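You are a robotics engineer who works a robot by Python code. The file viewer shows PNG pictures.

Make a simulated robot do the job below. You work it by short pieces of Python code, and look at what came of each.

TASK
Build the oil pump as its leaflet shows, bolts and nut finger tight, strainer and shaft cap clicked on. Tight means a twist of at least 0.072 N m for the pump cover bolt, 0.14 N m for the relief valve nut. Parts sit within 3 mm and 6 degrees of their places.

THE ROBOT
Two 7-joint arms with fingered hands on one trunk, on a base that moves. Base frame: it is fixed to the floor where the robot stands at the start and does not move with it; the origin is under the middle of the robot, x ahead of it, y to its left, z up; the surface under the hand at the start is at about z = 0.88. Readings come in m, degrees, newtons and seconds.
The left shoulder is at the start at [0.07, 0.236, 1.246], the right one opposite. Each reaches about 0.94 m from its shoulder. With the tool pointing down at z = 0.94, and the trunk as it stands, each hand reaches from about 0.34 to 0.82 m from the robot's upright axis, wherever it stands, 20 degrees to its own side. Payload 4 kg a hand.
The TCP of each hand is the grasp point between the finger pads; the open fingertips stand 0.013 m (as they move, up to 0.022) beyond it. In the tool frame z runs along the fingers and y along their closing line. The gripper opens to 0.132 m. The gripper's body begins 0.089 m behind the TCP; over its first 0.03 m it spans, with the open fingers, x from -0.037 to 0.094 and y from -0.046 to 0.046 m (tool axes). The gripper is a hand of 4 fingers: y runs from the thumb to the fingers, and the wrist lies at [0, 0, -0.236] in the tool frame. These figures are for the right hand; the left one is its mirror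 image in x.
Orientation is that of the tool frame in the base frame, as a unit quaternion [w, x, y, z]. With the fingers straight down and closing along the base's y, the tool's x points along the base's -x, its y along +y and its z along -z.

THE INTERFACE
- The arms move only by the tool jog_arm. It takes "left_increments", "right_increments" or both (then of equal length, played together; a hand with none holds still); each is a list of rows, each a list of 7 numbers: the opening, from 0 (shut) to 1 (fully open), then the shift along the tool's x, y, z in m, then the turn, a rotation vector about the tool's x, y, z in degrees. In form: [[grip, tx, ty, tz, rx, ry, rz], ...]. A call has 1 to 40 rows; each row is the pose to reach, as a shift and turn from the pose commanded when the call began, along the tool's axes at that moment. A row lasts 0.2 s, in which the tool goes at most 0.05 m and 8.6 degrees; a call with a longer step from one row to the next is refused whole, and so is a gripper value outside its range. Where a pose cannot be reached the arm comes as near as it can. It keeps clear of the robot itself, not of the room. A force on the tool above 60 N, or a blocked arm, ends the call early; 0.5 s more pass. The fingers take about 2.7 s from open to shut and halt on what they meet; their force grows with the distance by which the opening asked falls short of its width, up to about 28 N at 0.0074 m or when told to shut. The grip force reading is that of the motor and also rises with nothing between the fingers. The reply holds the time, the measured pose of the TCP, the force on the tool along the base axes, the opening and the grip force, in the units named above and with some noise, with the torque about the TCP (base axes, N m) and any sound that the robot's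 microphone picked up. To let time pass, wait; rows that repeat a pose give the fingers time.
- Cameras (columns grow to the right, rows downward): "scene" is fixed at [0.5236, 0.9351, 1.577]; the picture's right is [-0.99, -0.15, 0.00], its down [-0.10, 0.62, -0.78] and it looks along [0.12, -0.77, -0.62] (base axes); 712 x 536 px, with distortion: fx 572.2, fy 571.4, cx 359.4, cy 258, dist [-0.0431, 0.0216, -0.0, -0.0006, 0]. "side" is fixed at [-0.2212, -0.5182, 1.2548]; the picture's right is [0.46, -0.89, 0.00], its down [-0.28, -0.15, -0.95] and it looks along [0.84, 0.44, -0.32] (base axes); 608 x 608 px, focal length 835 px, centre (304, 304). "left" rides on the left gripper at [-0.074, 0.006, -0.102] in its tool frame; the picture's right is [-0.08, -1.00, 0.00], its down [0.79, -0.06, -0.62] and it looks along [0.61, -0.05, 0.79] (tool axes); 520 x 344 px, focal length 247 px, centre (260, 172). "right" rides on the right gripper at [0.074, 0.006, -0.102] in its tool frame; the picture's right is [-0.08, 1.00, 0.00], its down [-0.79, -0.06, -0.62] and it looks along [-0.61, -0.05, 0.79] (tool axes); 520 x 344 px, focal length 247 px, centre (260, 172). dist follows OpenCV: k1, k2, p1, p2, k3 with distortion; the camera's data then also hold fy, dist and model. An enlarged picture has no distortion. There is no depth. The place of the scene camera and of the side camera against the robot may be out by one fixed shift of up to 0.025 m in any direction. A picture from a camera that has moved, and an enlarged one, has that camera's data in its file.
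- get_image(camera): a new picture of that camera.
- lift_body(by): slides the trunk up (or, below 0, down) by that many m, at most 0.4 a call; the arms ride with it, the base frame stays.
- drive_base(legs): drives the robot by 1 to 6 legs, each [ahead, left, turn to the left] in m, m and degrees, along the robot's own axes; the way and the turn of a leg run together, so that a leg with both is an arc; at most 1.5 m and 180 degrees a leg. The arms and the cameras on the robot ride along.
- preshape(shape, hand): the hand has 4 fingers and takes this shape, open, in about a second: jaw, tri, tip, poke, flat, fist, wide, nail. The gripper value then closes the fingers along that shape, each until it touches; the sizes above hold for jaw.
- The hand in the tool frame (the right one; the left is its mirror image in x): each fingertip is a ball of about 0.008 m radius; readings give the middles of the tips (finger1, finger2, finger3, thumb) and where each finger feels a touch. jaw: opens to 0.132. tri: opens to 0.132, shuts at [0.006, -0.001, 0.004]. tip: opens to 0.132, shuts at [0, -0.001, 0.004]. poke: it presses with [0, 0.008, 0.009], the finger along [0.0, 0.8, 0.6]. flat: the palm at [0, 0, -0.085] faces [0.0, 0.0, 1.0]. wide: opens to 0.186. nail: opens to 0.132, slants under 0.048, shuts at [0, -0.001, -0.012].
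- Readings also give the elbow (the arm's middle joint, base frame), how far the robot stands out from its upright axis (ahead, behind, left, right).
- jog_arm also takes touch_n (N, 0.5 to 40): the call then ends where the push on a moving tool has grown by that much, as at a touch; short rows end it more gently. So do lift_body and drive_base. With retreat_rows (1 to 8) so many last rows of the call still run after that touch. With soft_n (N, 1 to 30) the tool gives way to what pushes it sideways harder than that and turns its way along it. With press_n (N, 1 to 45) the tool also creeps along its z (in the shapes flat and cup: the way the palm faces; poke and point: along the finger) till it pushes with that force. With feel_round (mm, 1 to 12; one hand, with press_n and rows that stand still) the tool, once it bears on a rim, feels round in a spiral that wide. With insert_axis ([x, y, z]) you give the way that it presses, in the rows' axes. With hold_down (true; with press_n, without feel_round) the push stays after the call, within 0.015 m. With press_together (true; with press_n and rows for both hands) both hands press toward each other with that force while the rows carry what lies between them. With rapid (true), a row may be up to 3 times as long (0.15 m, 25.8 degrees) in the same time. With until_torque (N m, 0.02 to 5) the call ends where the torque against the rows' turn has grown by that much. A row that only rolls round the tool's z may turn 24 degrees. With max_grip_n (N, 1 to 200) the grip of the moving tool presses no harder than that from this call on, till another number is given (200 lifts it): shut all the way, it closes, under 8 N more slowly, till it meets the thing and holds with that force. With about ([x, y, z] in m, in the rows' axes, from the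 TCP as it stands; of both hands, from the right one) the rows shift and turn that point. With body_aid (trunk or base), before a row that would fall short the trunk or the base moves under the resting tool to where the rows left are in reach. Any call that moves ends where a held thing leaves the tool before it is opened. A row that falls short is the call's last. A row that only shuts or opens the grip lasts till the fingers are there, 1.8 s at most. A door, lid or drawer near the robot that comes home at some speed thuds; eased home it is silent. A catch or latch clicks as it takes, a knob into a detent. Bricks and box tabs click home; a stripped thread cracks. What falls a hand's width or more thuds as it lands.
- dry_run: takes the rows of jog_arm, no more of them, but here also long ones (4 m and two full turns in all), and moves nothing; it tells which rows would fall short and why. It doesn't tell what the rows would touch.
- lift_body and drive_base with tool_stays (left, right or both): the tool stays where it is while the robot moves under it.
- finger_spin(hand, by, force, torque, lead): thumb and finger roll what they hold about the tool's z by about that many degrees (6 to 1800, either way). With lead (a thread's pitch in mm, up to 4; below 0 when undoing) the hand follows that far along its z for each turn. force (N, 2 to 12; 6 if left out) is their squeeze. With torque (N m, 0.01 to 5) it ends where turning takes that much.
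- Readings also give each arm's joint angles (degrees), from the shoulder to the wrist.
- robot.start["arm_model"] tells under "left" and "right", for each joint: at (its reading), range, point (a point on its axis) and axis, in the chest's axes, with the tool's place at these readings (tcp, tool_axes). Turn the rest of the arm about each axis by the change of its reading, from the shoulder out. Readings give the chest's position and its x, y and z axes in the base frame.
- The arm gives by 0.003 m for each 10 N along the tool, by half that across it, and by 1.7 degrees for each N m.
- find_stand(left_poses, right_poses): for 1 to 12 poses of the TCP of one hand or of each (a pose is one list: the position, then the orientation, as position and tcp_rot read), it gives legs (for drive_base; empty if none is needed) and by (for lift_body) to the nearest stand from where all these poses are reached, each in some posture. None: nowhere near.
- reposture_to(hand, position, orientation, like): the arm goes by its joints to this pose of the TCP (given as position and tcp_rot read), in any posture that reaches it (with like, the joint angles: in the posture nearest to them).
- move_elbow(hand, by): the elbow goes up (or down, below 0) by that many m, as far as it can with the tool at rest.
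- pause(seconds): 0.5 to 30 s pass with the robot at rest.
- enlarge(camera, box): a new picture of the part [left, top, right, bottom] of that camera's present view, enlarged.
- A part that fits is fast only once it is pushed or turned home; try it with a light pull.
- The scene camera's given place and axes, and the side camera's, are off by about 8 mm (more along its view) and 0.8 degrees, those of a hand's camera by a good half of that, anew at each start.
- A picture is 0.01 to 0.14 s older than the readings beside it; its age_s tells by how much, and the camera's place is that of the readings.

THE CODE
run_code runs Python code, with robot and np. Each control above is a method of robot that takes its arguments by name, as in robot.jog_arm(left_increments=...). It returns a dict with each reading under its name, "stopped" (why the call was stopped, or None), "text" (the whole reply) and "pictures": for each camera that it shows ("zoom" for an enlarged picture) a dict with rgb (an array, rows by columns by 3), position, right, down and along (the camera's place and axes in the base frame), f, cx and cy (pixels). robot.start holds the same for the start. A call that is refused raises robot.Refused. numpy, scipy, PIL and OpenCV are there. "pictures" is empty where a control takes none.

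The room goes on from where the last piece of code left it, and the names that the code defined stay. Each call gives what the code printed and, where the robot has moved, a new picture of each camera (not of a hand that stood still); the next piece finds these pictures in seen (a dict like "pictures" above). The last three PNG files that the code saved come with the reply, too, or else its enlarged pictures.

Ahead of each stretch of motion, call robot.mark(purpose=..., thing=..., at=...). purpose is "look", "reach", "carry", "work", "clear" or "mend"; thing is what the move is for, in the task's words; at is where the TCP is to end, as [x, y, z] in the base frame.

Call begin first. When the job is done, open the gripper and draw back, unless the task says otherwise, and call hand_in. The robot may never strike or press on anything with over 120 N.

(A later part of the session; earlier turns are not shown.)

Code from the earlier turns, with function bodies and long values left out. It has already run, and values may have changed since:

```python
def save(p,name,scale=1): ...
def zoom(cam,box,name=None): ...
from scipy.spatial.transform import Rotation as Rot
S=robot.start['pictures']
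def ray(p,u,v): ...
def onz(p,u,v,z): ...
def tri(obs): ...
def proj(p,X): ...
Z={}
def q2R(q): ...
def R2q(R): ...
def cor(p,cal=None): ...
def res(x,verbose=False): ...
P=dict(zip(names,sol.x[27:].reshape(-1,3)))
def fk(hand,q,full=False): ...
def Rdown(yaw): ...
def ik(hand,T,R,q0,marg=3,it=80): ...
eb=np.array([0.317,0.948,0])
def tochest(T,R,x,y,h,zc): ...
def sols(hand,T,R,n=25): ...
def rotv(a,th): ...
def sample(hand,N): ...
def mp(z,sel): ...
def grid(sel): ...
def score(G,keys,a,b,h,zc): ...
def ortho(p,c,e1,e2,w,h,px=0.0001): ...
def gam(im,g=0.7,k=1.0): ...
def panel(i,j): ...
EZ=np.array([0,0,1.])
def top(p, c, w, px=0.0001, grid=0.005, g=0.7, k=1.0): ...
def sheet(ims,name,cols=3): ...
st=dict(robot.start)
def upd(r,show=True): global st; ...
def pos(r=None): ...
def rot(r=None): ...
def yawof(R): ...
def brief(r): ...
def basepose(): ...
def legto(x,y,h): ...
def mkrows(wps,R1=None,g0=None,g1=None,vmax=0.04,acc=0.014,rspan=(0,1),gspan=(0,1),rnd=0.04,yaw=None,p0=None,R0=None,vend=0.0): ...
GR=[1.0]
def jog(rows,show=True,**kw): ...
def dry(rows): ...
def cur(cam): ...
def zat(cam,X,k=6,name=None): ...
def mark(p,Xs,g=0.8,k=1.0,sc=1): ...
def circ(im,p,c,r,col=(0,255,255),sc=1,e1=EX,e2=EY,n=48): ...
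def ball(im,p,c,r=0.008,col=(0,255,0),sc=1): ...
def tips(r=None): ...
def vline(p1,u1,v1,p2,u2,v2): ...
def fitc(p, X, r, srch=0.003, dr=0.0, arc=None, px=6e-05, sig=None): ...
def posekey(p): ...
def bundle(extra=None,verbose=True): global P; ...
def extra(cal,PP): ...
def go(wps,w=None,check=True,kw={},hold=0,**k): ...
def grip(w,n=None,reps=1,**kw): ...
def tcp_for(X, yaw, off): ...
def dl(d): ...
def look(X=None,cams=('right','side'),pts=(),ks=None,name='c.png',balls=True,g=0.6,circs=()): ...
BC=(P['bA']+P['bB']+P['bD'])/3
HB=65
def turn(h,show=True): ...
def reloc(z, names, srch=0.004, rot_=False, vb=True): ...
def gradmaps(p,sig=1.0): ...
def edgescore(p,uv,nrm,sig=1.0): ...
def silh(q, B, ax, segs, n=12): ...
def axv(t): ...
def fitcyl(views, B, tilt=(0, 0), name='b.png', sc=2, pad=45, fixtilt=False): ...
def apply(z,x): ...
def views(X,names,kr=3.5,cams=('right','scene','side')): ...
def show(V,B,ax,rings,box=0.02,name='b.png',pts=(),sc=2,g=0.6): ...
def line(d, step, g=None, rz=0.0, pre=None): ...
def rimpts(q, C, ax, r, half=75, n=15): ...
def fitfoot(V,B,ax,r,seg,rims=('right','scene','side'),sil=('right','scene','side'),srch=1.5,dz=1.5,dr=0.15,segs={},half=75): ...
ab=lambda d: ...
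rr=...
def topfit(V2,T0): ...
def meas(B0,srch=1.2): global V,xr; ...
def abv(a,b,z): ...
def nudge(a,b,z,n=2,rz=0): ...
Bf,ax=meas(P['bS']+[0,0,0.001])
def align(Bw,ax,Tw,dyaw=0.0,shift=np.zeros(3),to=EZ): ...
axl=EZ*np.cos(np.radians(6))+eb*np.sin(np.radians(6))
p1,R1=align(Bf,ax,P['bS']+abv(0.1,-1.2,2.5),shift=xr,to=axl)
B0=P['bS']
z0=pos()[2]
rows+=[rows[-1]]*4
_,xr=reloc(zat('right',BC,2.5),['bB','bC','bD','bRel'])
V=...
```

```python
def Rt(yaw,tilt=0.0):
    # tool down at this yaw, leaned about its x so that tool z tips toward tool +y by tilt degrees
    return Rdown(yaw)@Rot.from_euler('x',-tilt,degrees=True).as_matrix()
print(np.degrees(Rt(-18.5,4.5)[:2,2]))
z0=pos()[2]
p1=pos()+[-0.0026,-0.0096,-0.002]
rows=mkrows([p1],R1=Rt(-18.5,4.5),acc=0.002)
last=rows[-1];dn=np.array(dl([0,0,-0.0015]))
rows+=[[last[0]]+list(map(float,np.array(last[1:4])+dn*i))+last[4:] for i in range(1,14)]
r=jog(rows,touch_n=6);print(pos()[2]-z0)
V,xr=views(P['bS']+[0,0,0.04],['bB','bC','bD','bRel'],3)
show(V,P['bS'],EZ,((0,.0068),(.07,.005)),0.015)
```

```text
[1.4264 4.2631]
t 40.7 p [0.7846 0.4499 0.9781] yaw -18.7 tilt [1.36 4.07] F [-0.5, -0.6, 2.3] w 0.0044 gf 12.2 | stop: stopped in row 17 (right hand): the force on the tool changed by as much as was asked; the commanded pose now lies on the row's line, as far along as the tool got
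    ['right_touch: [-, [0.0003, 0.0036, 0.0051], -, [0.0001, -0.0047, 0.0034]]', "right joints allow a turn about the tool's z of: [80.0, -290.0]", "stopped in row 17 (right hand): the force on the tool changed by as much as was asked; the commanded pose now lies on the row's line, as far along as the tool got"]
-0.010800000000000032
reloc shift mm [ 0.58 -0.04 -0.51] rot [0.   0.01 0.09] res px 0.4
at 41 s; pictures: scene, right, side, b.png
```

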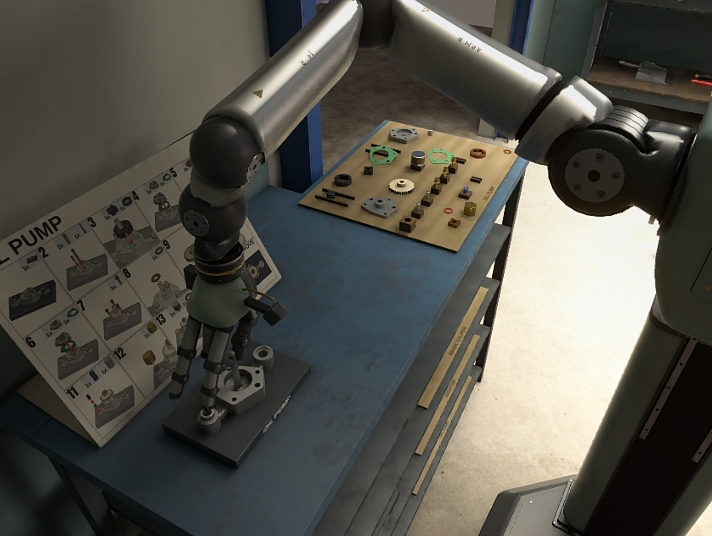

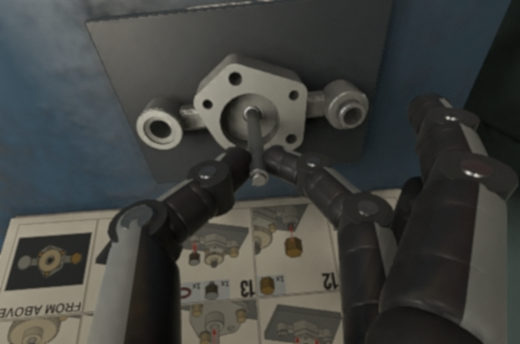

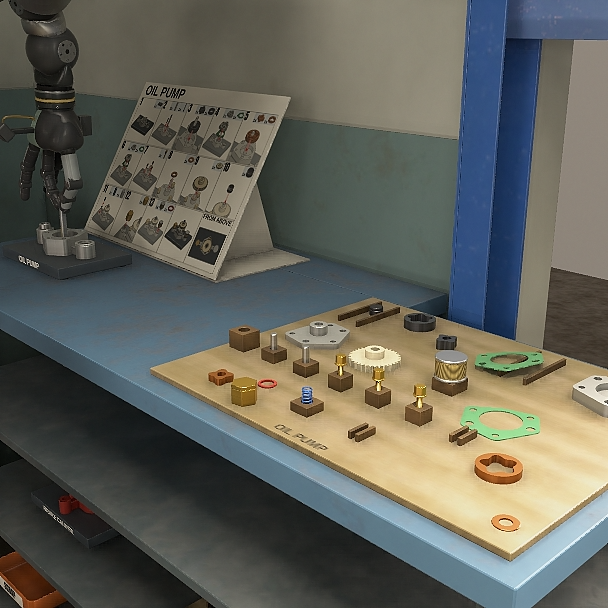

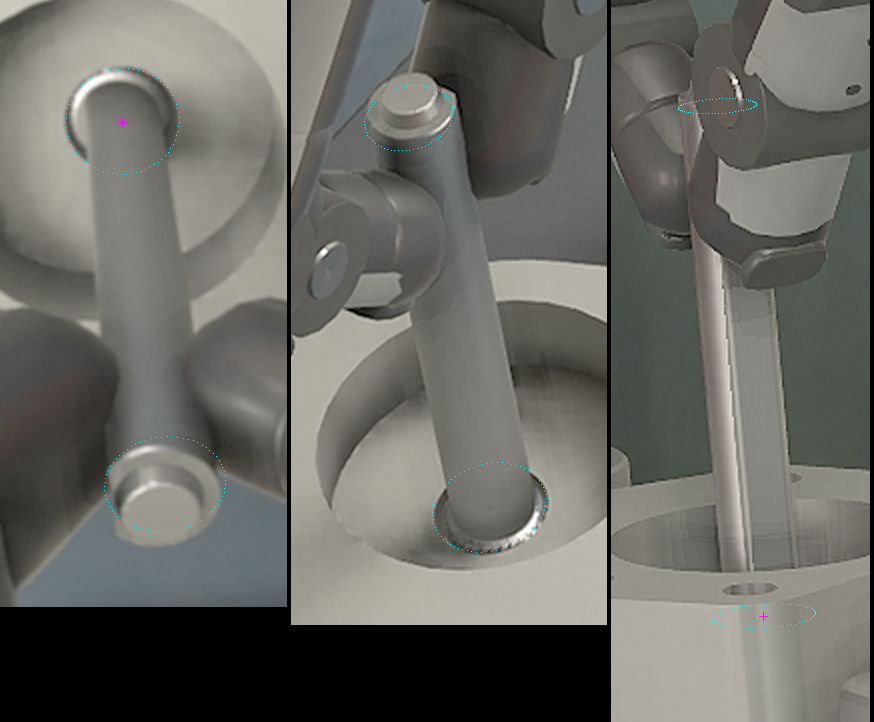

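```python
robot.mark(purpose='work',thing='drive shaft',at=pos().tolist())
z0=pos()[2]
r=jog([[0,0,0,0,0,0,0]]*6,press_n=9,insert_axis=dl([0,0,-1]));print(pos()[2]-z0)
r=jog(line([0,0,0.0045],0.0015)+[line([0,0,0.0045],0.0015)[-1]]*3,touch_n=14);print(pos()[2]-z0)
V,xr=views(P['bS']+[0,0,0.04],['bB','bC','bD','bRel'],3)
show(V,P['bS'],EZ,((0,.0068),(.07,.005)),0.015)
```

```text
t 42.0 p [0.7841 0.4497 0.9768] yaw -18.5 tilt [1.72 4.13] F [0.2, 1.0, 9.7] w 0.0043 gf 12.2 | stop: None
    ['left_mean force: [0.12, 0.1, 0.02]', 'right_mean force: [0.03, 0.15, 6.76]', 'right_touch: [-, [-0.0002, 0.0041, 0.005], -, [-0.0005, -0.0055, 0.0046]]', "right joints allow a turn about the tool's z of: [80.0, -290.0]"]
-0.0012999999999999678
t 43.4 p [0.7828 0.4509 0.9779] yaw -18.5 tilt [1.47 4.05] F [0.2, -0.5, 1.1] w 0.0042 gf 11.9 | stop: None
    ['left_mean force: [0.08, 0.08, -0.14]', 'right_mean force: [-0.09, 0.22, 1.38]', 'right_touch: [-, [0.0, 0.0046, 0.0047], -, [-0.0005, -0.005, 0.0039]]', "right joints allow a turn about the tool's z of: [80.0, -290.0]"]
-0.00019999999999997797
reloc shift mm [ 0.63 -0.03 -0.53] rot [0.   0.01 0.09] res px 0.4
at 43 s; pictures: scene, side, b.png
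```

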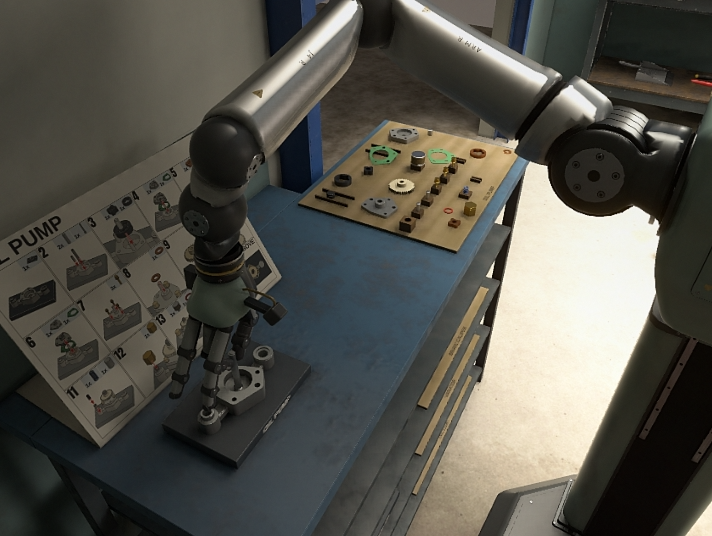

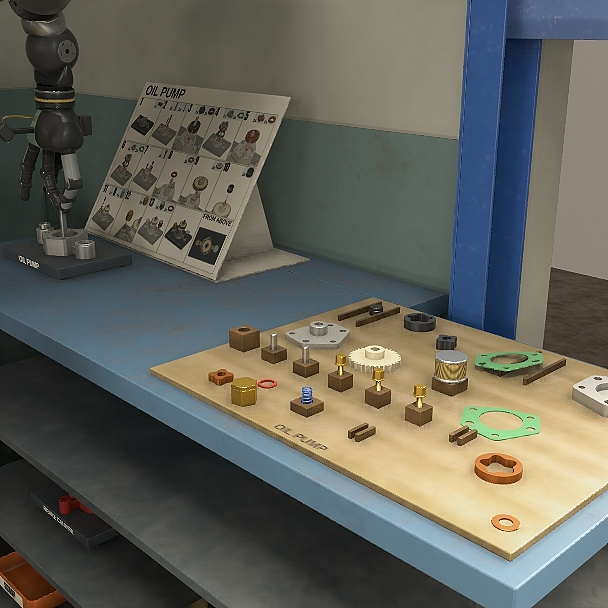

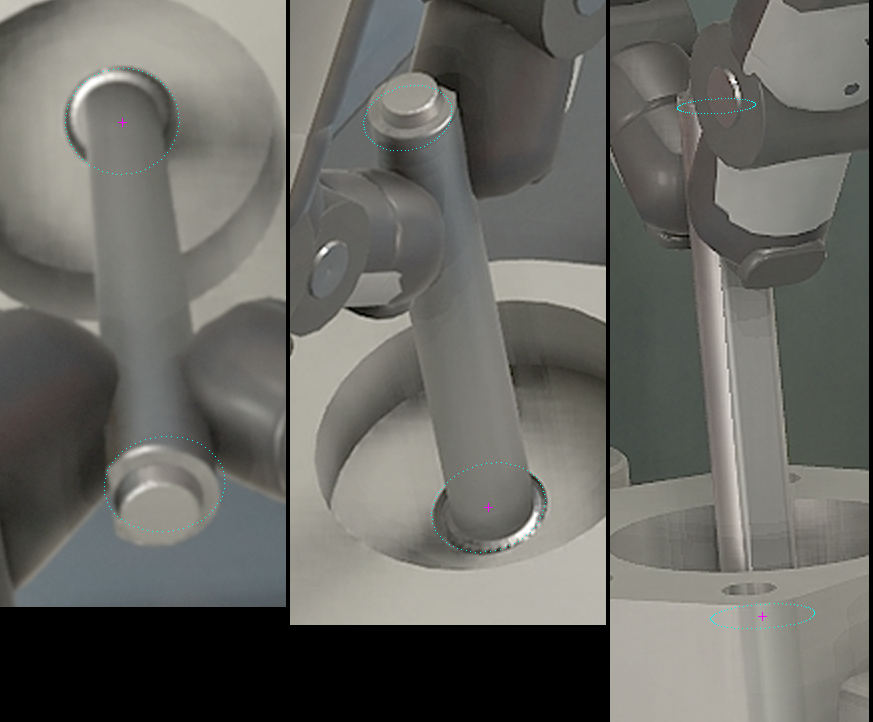

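```python
HP=28
def release(w,up,dxy=(0,0,0),nopen=3,R1=None,w2=None):
    g0=GR[0];g1=w/0.132
    rows=[[g1,0,0,0,0,0,0]]*nopen
    p=pos();GR[0]=g1
    rows+=mkrows([p+[0,0,up*0.6],p+np.array(dxy)+[0,0,up]],acc=0.01,rnd=0.02,g1=None if w2 is None else w2/0.132,gspan=(0.5,1),R1=R1,rspan=(0.5,1))
    return jog(rows)
def tcpR(X,R,off): return np.array(X,float)-R@np.array(off,float)
OFFT=np.array([-0.0003,-0.0012,0.004])
robot.mark(purpose='clear',thing='drive shaft',at=(pos()+[-0.03,-0.03,0.06]).tolist())
release(0.024,0.06,(-0.03,-0.03,0))
R=Rt(-27,4.5);g=tcpR(P['d1']-[0,0,0.006],R,OFFT)
robot.mark(purpose='reach',thing='dowel',at=g.tolist())
turn(HP)
go([g+[0,0,0.06],g],yaw=-27,R1=R,rspan=(0,0.7),rnd=0.03);print(ab(pos()-g),st['right_fingertips'])
L_=look(pts=[P['d1'],P['d1']-[0,0,0.006]],circs=[(P['d1']-[0,0,0.001],0.004)])
```

```text
t 46.6 p [0.7534 0.4214 1.0373] yaw -18.5 tilt [1.47 4.05] F [0.3, -0.3, 0.2] w 0.0245 gf 0.1 | stop: None
    ["right joints allow a turn about the tool's z of: [70.0, -280.0]"]
t 48.7 p [ 0.6624 -0.0128  1.0369] yaw -57.1 tilt [3.62 2.33] F [-0.6, 0.0, -1.1] w 0.0245 gf 0.1 | stop: None
t 50.8 p [ 0.5653 -0.0642  0.9198] yaw -27.1 tilt [2.05 4.1 ] F [0.5, 0.0, -0.4] w 0.0245 gf 0.1 | stop: None
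    ["right joints allow a turn about the tool's z of: [110.0, -250.0]"]
[1.7  2.47 1.23] [[0.0224, 0.1023, -0.0117], [-0.0002, 0.0195, 0.0052], [-0.0227, 0.1019, -0.0119], [0.0004, -0.0218, 0.0028]]
at 51 s; pictures: scene, right, left, side, c.png
```

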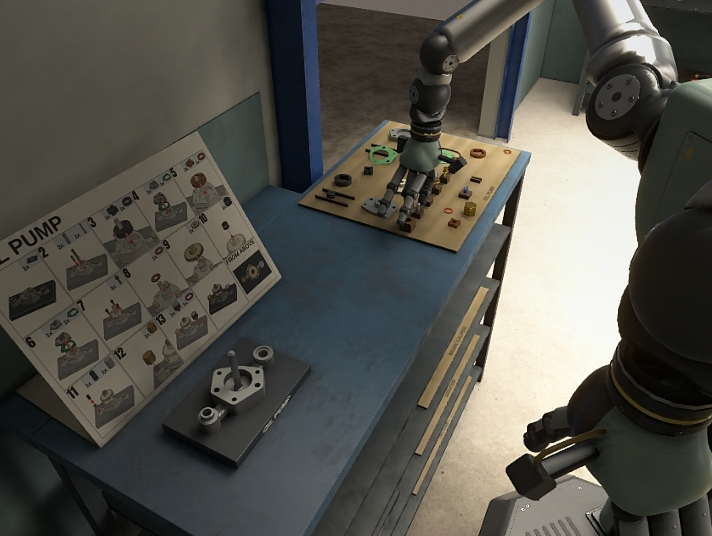

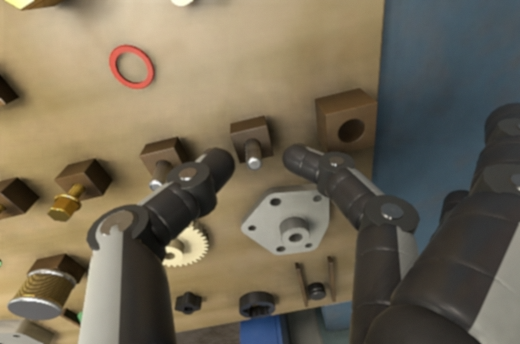

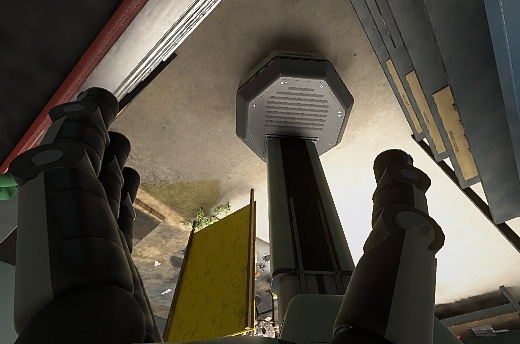

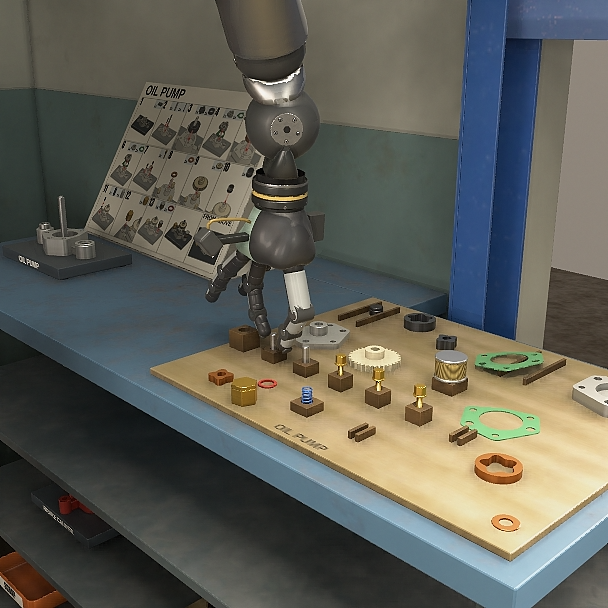

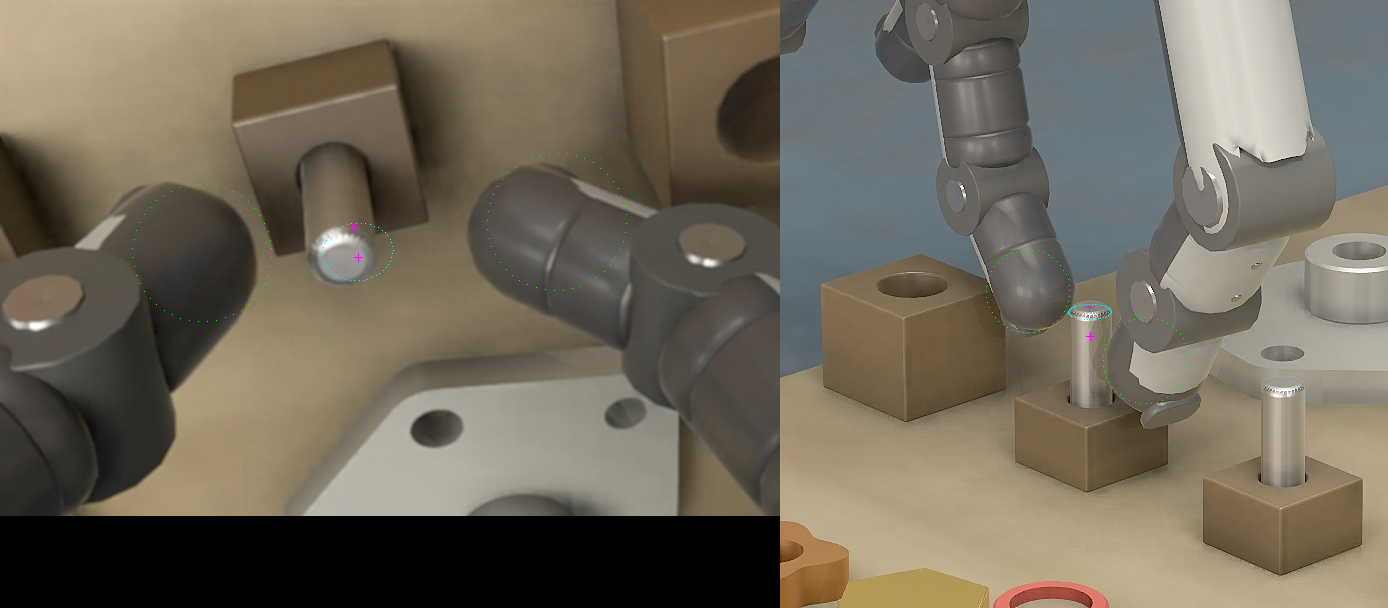

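```python
MP=np.array([0.074,0.006,-0.102])
p=S['right'];Mc=np.stack([p['right'],p['down'],p['along']],1);MA=q2R(robot.start['right_tcp_rot']).T@Mc
U,_,Vt=np.linalg.svd(MA);MA=U@Vt;print(MA.T)
def toolof(z):
    Mc=np.stack([z['right'],z['down'],z['along']],1);U,_,Vt=np.linalg.svd(Mc);R=U@Vt@MA.T
    return np.array(z['position'])-R@MP,R
for k in('r_sh1','r_body1'): print(k,Z[k]['st']['right_position'],toolof(Z[k])[0])
print(pos(),toolof(L_['right'])[0])
def tipsof(z):
    p,R=toolof(z);return p+np.array(z['st']['right_fingertips'])@R.T
ims=[]
for z in(Z['r_sh1'],Z['tmp'],L_['right']):
    im=mark(z,[],0.6,sc=1.5)
    for t in tipsof(z)[[1,3]]: ball(im,z,t,sc=1.5)
    ims.append(im[100:420])
sheet(ims,'c.png',1)
```

```text
[[-0.077   0.997  -0.0007]
 [-0.7852 -0.0611 -0.6162]
 [-0.6144 -0.0469  0.7876]]
r_sh1 [0.5811, -0.0183, 1.0012] [ 0.5805 -0.0171  0.9996]
r_body1 [0.6447, 0.299, 1.1597] [0.6448 0.2979 1.1587]
[ 0.5653 -0.0642  0.9198] [ 0.5643 -0.0662  0.9188]
at 51 s; pictures: c.png
```

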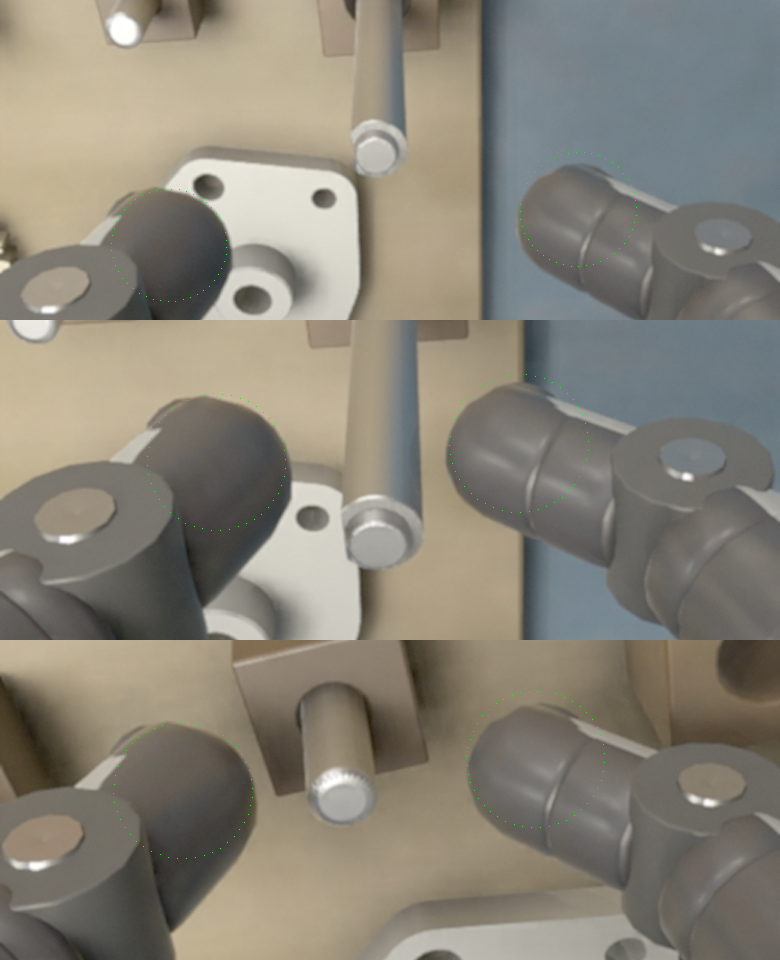

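```python
def toolw(z,X,r,srch=0.003,dr=0.0002,**k):
    # tool position in the model's frame, from one known level circle; height from the two readings
    p,R=toolof(z);dz=(pos()[2]-p[2])/2;z2=dict(z);z2['position']=np.array(z['position'])+[0,0,dz]
    c,r_,s=fitc(z2,X,r,srch,dr,**k);print('circle r %.2f score %.2f shift'%(r_*1000,s),ab(X-c))
    return p+[0,0,dz]+(X-c)
pw=toolw(L_['right'],P['d1']-[0,0,0.0008],0.0039)
print(ab(g-pw))
def closeon(d,w_pre,n,w=0.0,reps=2,**kw):
    d=dl(d)
    return jog([[GR[0]*0.5+0.5*w_pre/0.132]+d+[0,0,0],[w_pre/0.132]+d+[0,0,0]]+[[w/0.132]+d+[0,0,0]]*reps,max_grip_n=n,**kw)
r=closeon(g-pw,0.015,16);print(r['right_fingertips'])
L_=look(pts=[P['d1']],balls=False)
```

```text
circle r 3.65 score 0.22 shift [0.14 1.65 0.  ]
[-1.5  -1.87 -0.75]
t 53.3 p [ 0.5617 -0.0669  0.9183] yaw -27.2 tilt [2.08 4.21] F [-0.3, 0.0, 0.2] w 0.0046 gf 15.9 | stop: None
    ['left_mean force: [0.03, 0.0, 0.04]', 'right_mean force: [0.01, 0.06, 0.29]', 'right_touch: [-, [0.0, 0.0028, 0.0039], -, [-0.0005, -0.0052, 0.0036]]', "right joints allow a turn about the tool's z of: [110.0, -250.0]"]
[[0.0234, 0.0872, -0.0007], [0.0001, 0.008, 0.0056], [-0.0228, 0.0889, -0.0012], [0.0003, -0.0105, 0.0022]]
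at 53 s; pictures: scene, right, side, c.png
```

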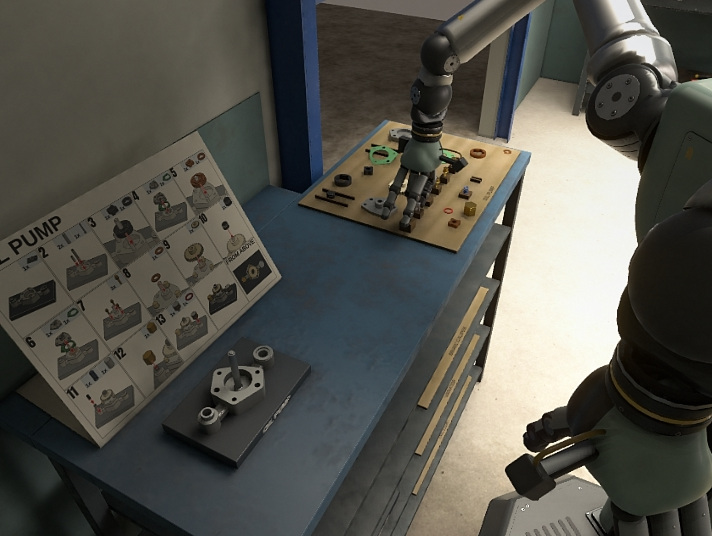

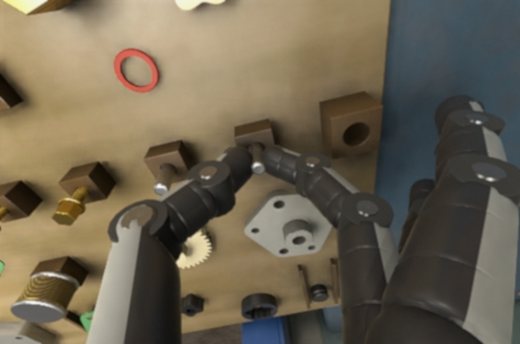

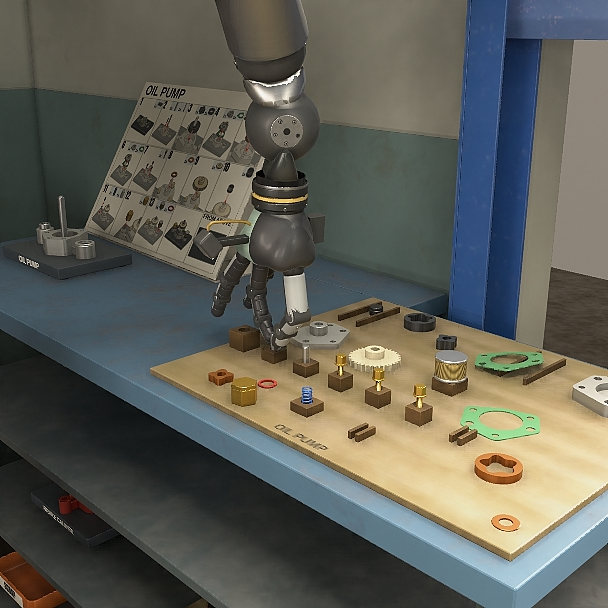

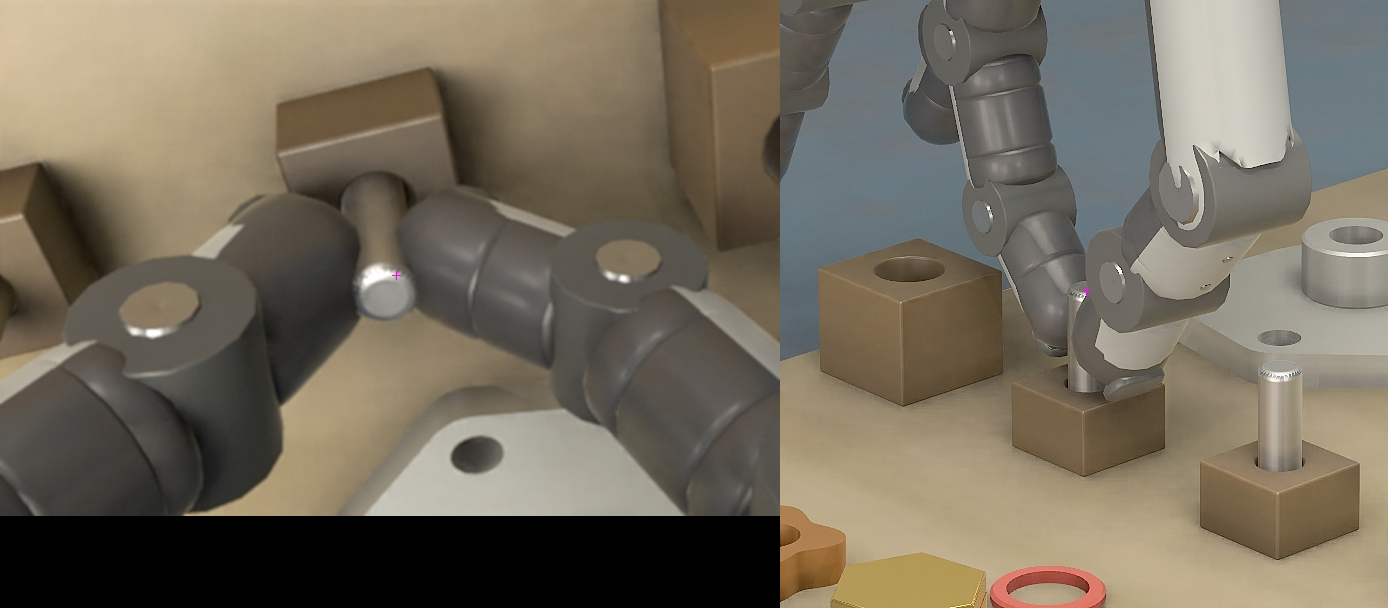

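```python
def carry(g,R,yaw,lift=0.035,zt=1.04,via=None,zapp=None):
    p=pos();b=basepose()[:2];rad=p[:2]-b;L=np.linalg.norm(rad)
    q=p.copy();q[:2]=b+rad/L*min(max(L,0.55),0.63);q[2]=zt
    if via is not None: q[:2]=via
    wps=[p+[0,0,max(lift*1.6,(zt-p[2])*0.7)],q]
    go(wps,acc=0.008,rnd=0.03)
    turn(HB,False)
    go([[g[0],g[1],zapp or zt],g],yaw=yaw,R1=R,rspan=(0,0.6),rnd=0.025,acc=0.01)
R=Rt(10,6);g=tcpR(P['bE']+[0,0,0.005+0.026],R,OFFT)
robot.mark(purpose='carry',thing='dowel',at=(g-[0,0,0.016]).tolist())
carry(g,R,10);print(ab(pos()-g),st['right_fingertips'])
def relviews(X,names,kr=5,zfix=0.0):
    global V,xr
    _,xr=reloc(zat('right',BC+[0,0,zfix],2.5),names)
    V={'right':apply(zat('right',X,kr),xr),'scene':zat('scene',X,6),'side':zat('side',X,6)}
    return V
relviews(P['bE']+[0,0,0.015],['bA','bB','bC','bD'])
show(V,P['bE']+[0,0,0.005],EZ,((0,.004),(.032,.004)),0.016)
```

```text
t 55.4 p [ 0.5608 -0.0655  1.039 ] yaw -27.2 tilt [2.08 4.21] F [0.6, -0.7, 0.0] w 0.0046 gf 15.9 | stop: None
    ['right_touch: [-, [0.0002, 0.0031, 0.0038], -, [-0.0003, -0.0047, 0.0026]]', "right joints allow a turn about the tool's z of: [110.0, -240.0]"]
t 60.4 p [0.8104 0.4692 0.9588] yaw 9.9 tilt [-0.64  6.03] F [-0.5, -1.0, 0.0] w 0.0046 gf 16.4 | stop: None
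    ['right_touch: [-, [0.0001, 0.0026, 0.0039], -, [0.0002, -0.0043, 0.0033]]', "right joints allow a turn about the tool's z of: [110.0, -270.0]"]
[ 0.86  0.15 -2.53] [[0.0226, 0.0779, 0.0042], [0.0001, 0.008, 0.0056], [-0.0228, 0.0778, 0.0043], [0.0003, -0.0105, 0.0022]]
reloc shift mm [ 0.67  0.5  -0.67] rot [ 0.   -0.    0.03] res px 1.1
at 60 s; pictures: scene, right, left, side, b.png
```

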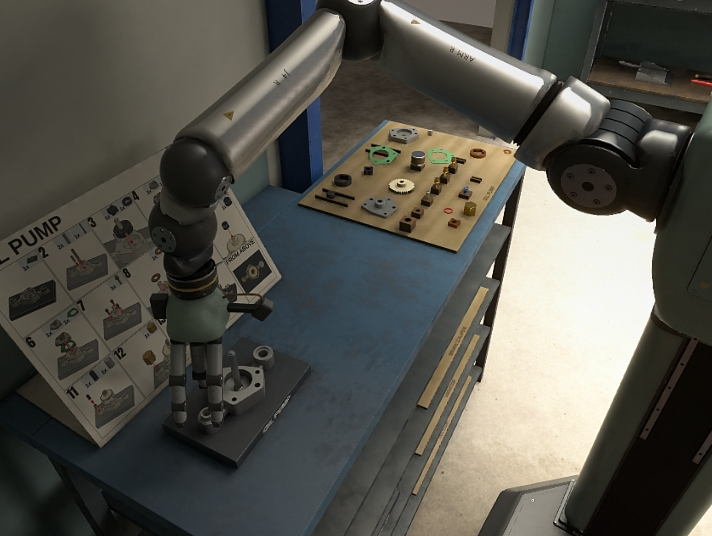

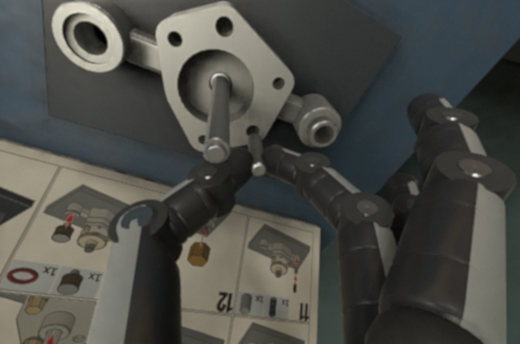

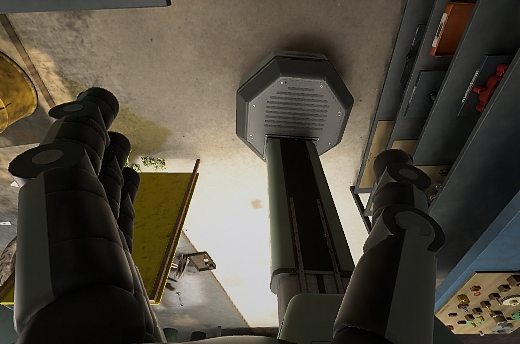

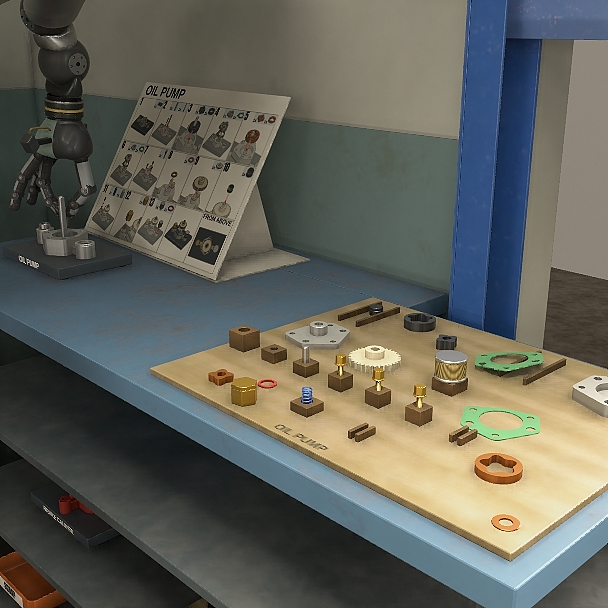

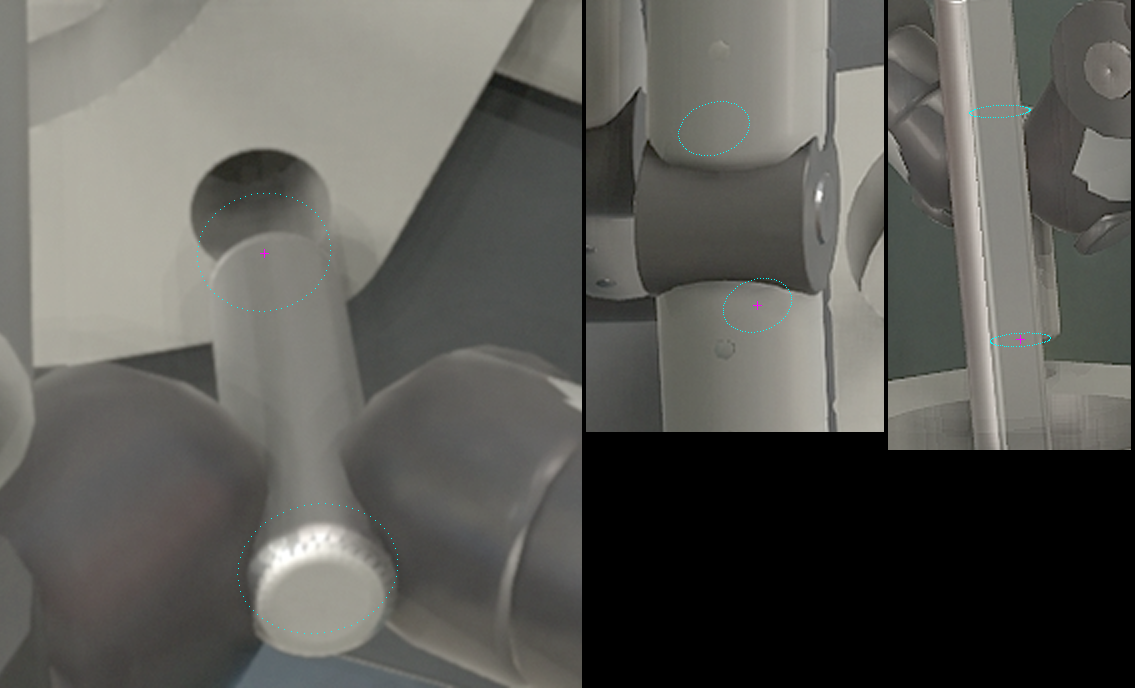

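```python
def azv(a): return np.array([np.cos(np.radians(a)),np.sin(np.radians(a)),0])
z0=pos()[2]
d=-0.0023*azv(10)-0.0008*azv(100)
r=jog(line([0,0,-0.009],0.0012,pre=d+[0,0,-0.002]),touch_n=2.5,max_grip_n=24);print(pos()[2]-z0)
relviews(P['bE']+[0,0,0.012],['bA','bB','bC','bD'])
V.pop('scene');show(V,P['bE'],EZ,((0,.0039),(.032,.0039)),0.012)
```

```text
t 62.7 p [0.8072 0.4687 0.9513] yaw 9.9 tilt [-0.64  6.03] F [-0.8, 1.0, 0.5] w 0.0046 gf 24.0 | stop: None
    ['right_touch: [-, [-0.0004, 0.0029, 0.005], -, [-0.0007, -0.0047, 0.0032]]', "right joints allow a turn about the tool's z of: [110.0, -270.0]"]
-0.007499999999999951
reloc shift mm [ 1.02 -0.81 -0.91] rot [0.   0.   0.09] res px 0.6
at 63 s; pictures: scene, right, side, b.png
```

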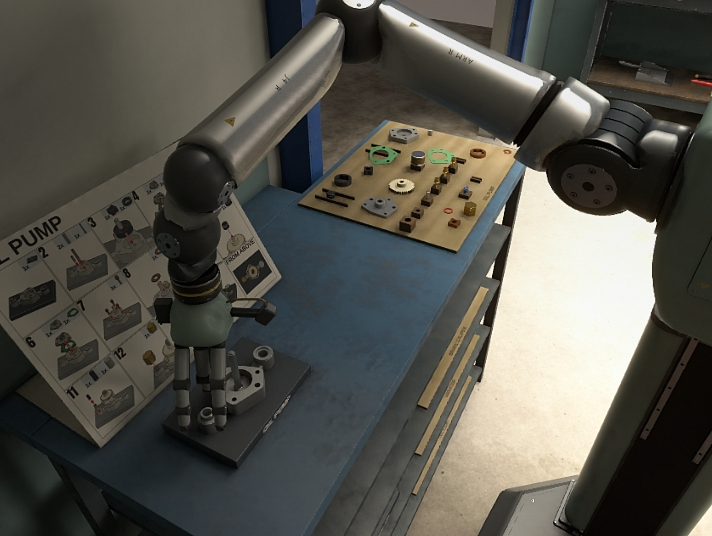

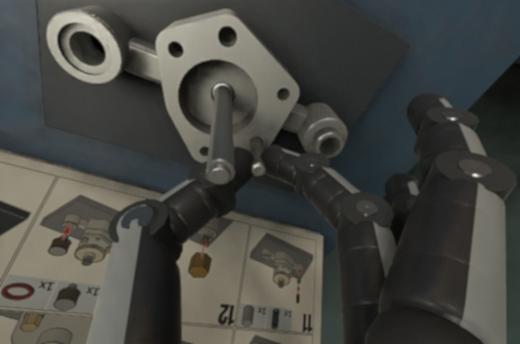

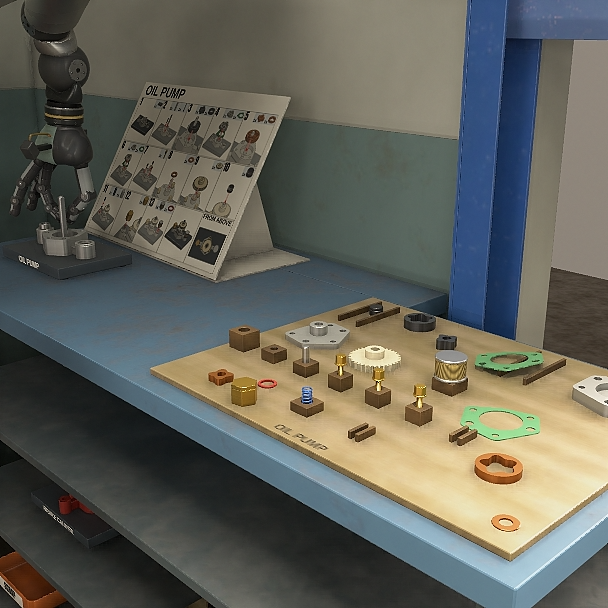

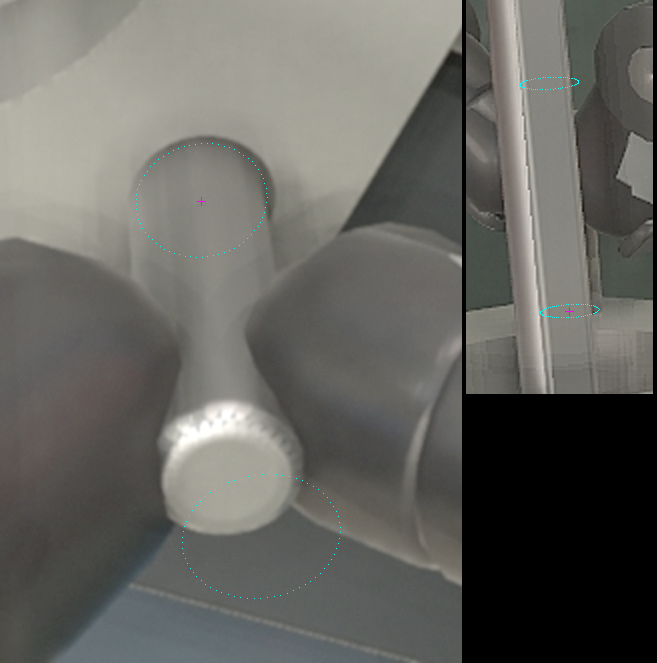

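```python
robot.mark(purpose='work',thing='dowel',at=(pos()-[0,0,0.008]).tolist())
z0=pos()[2]
r=jog(line([0,0,-0.016],0.0015,pre=0.001*azv(100)),touch_n=12);print(pos()[2]-z0)
relviews(P['bE']+[0,0,0.012],['bA','bB','bC','bD'])
V.pop('scene');show(V,P['bE'],EZ,((0,.0039),(.02,.0039)),0.012)
```

```text
t 66.1 p [0.8073 0.4694 0.9424] yaw 9.9 tilt [-0.64  6.03] F [1.9, -0.4, 3.3] w 0.005 gf 23.8 | stop: stopped in row 13 (right hand): the force on the tool changed by as much as was asked; the commanded pose now lies on the row's line, as far along as the tool got
    ['right_touch: [-, [-0.0007, 0.0044, 0.0035], -, [-0.0002, -0.0044, 0.0029]]', "right joints allow a turn about the tool's z of: [110.0, -270.0]", "stopped in row 13 (right hand): the force on the tool changed by as much as was asked; the commanded pose now lies on the row's line, as far along as the tool got"]
-0.008900000000000019
reloc shift mm [ 0.39  0.02 -0.27] rot [ 0.   -0.   -0.01] res px 0.5
at 66 s; pictures: scene, right, side, b.png
```

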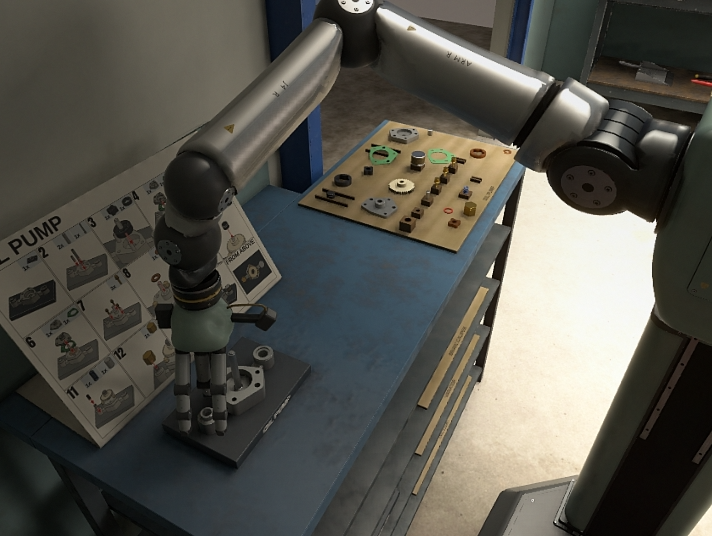

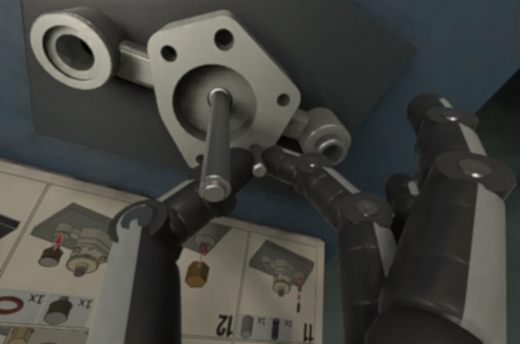

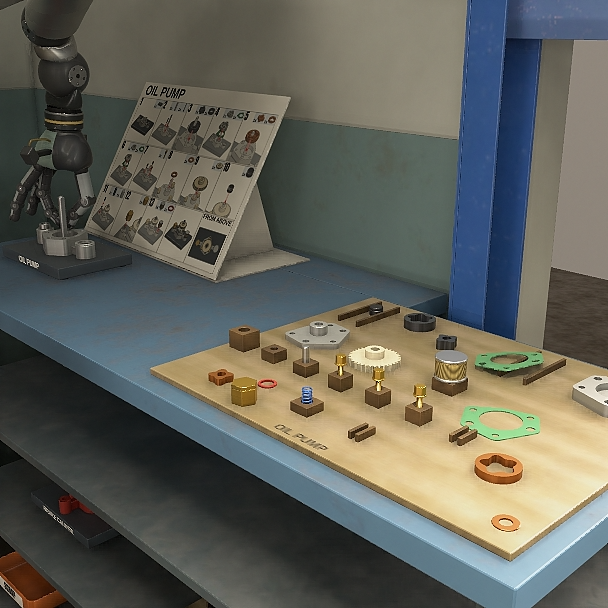

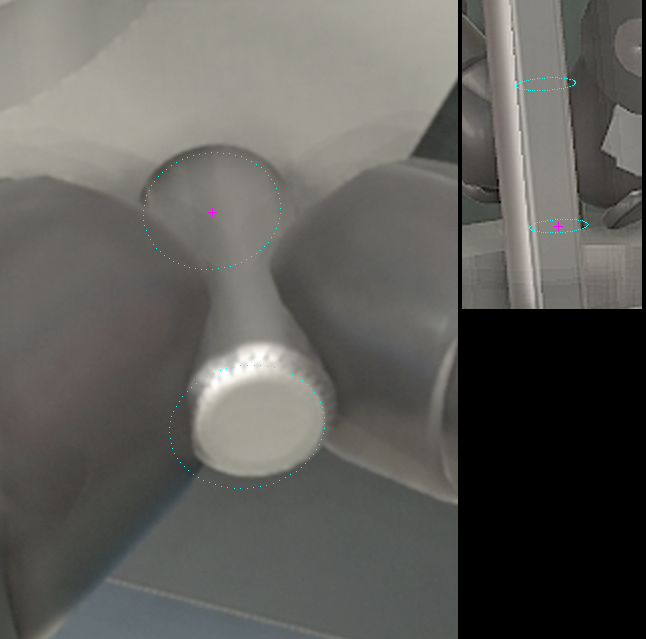

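```python
z0=pos()[2]
rows=line([0,0,0.004],0.0013)
r=jog(rows+[rows[-1]]*3,touch_n=9);print(pos()[2]-z0)
relviews(P['bE']+[0,0,0.012],['bA','bB','bC','bD'])
V.pop('scene');show(V,P['bE'],EZ,((0,.0039),(.02,.0039)),0.012,sc=1)
```

```text
t 67.6 p [0.8072 0.4701 0.9433] yaw 9.8 tilt [-0.74  6.02] F [-0.4, -1.1, -0.1] w 0.0047 gf 24.0 | stop: None
    ['left_mean force: [0.16, -0.14, -0.23]', 'right_mean force: [0.29, -0.82, 0.05]', 'right_touch: [-, [-0.0003, 0.0033, 0.0042], -, [0.0006, -0.0037, 0.0026]]', "right joints allow a turn about the tool's z of: [110.0, -270.0]"]
0.0009000000000000119
reloc shift mm [ 2.23  0.12 -1.58] rot [0.   0.   0.09] res px 0.6
at 68 s; pictures: scene, side, b.png
```

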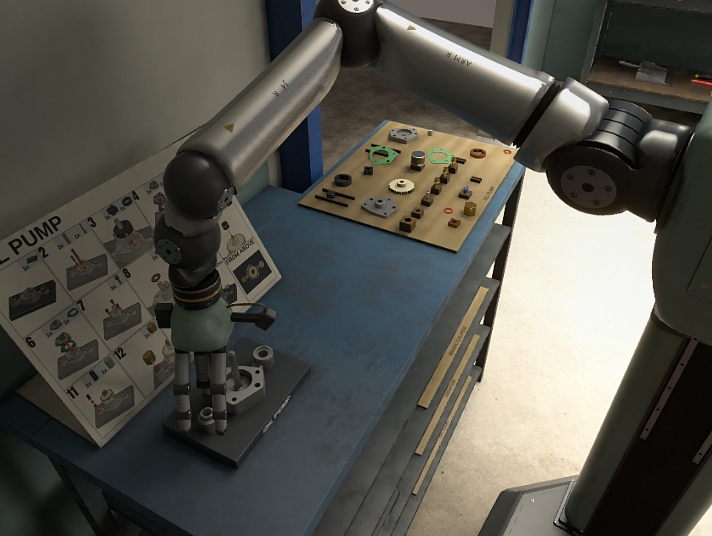

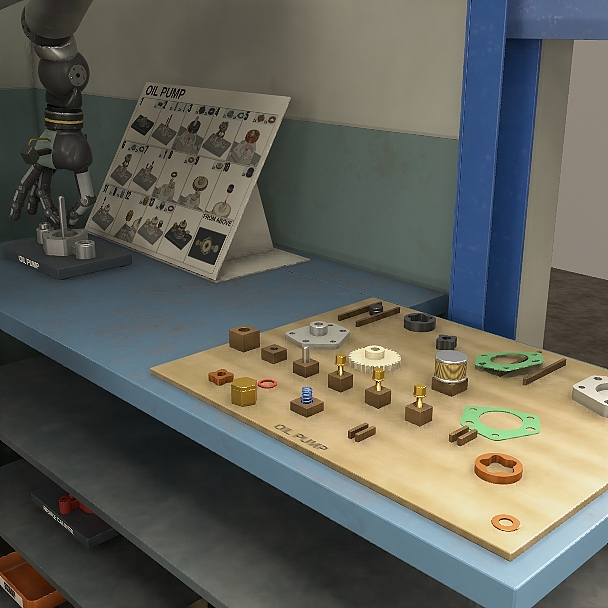

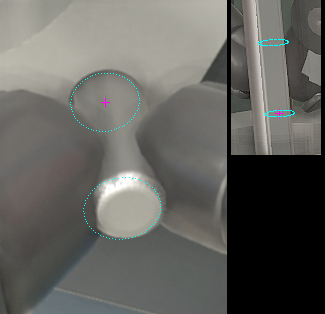

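```python
robot.mark(purpose='clear',thing='dowel',at=(pos()+[-0.02,-0.03,0.085]).tolist())
def release(w,up,dxy=(0,0,0),nopen=2,R1=None,w2=None,straight=None):
    g1=w/0.132
    rows=[[g1,0,0,0,0,0,0]]*nopen
    p=pos();GR[0]=g1
    rows+=mkrows([p+[0,0,straight or up*0.85],p+np.array(dxy)+[0,0,up]],acc=0.01,rnd=0.015,g1=None if w2 is None else w2/0.132,gspan=(0.5,1),R1=R1,rspan=(0.5,1))
    return jog(rows)
release(0.022,0.085,(-0.03,-0.04,0))
R=Rt(-60,6);g=tcpR(P['d2']-[0,0,0.005],R,OFFT)
robot.mark(purpose='reach',thing='dowel',at=g.tolist())
turn(HP,False)
zs=zat('scene',BC+[0,0,0.03],6);zd=zat('side',BC+[0,0,0.03],6)
go([g+[0,0,0.06],g],yaw=-60,R1=R,rspan=(0,0.7),rnd=0.03);print(ab(pos()-g))
z=zat('right',pos(),4)
pw=toolw(z,P['d2']-[0,0,0.0008],0.0038);print(ab(g-pw))
sheet([mark(z,[P['d2']]),mark(zs,[P['bE']+[0,0,0.02],P['bS']+[0,0,0.0743]],0.6)[:450,150:670],mark(zd,[P['bE']+[0,0,0.02],P['bS']+[0,0,0.0743]],0.6)[100:550,50:570]],'c.png',3)
```

```text
t 70.8 p [0.7768 0.4305 1.0293] yaw 9.9 tilt [-0.64  6.03] F [-0.1, 0.4, 0.6] w 0.0233 gf 0.0 | stop: None
    ["right joints allow a turn about the tool's z of: [110.0, -260.0]"]
t 75.3 p [ 0.5455 -0.116   0.9191] yaw -59.9 tilt [5.36 3.12] F [0.8, -0.4, 0.9] w 0.0233 gf 0.0 | stop: None
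    ["right joints allow a turn about the tool's z of: [90.0, -270.0]"]
[-0.43  0.11 -0.71]
circle r 3.57 score 0.27 shift [0.33 1.27 0.  ]
[ 0.57 -0.44  0.98]
at 75 s; pictures: scene, right, left, side, c.png
```

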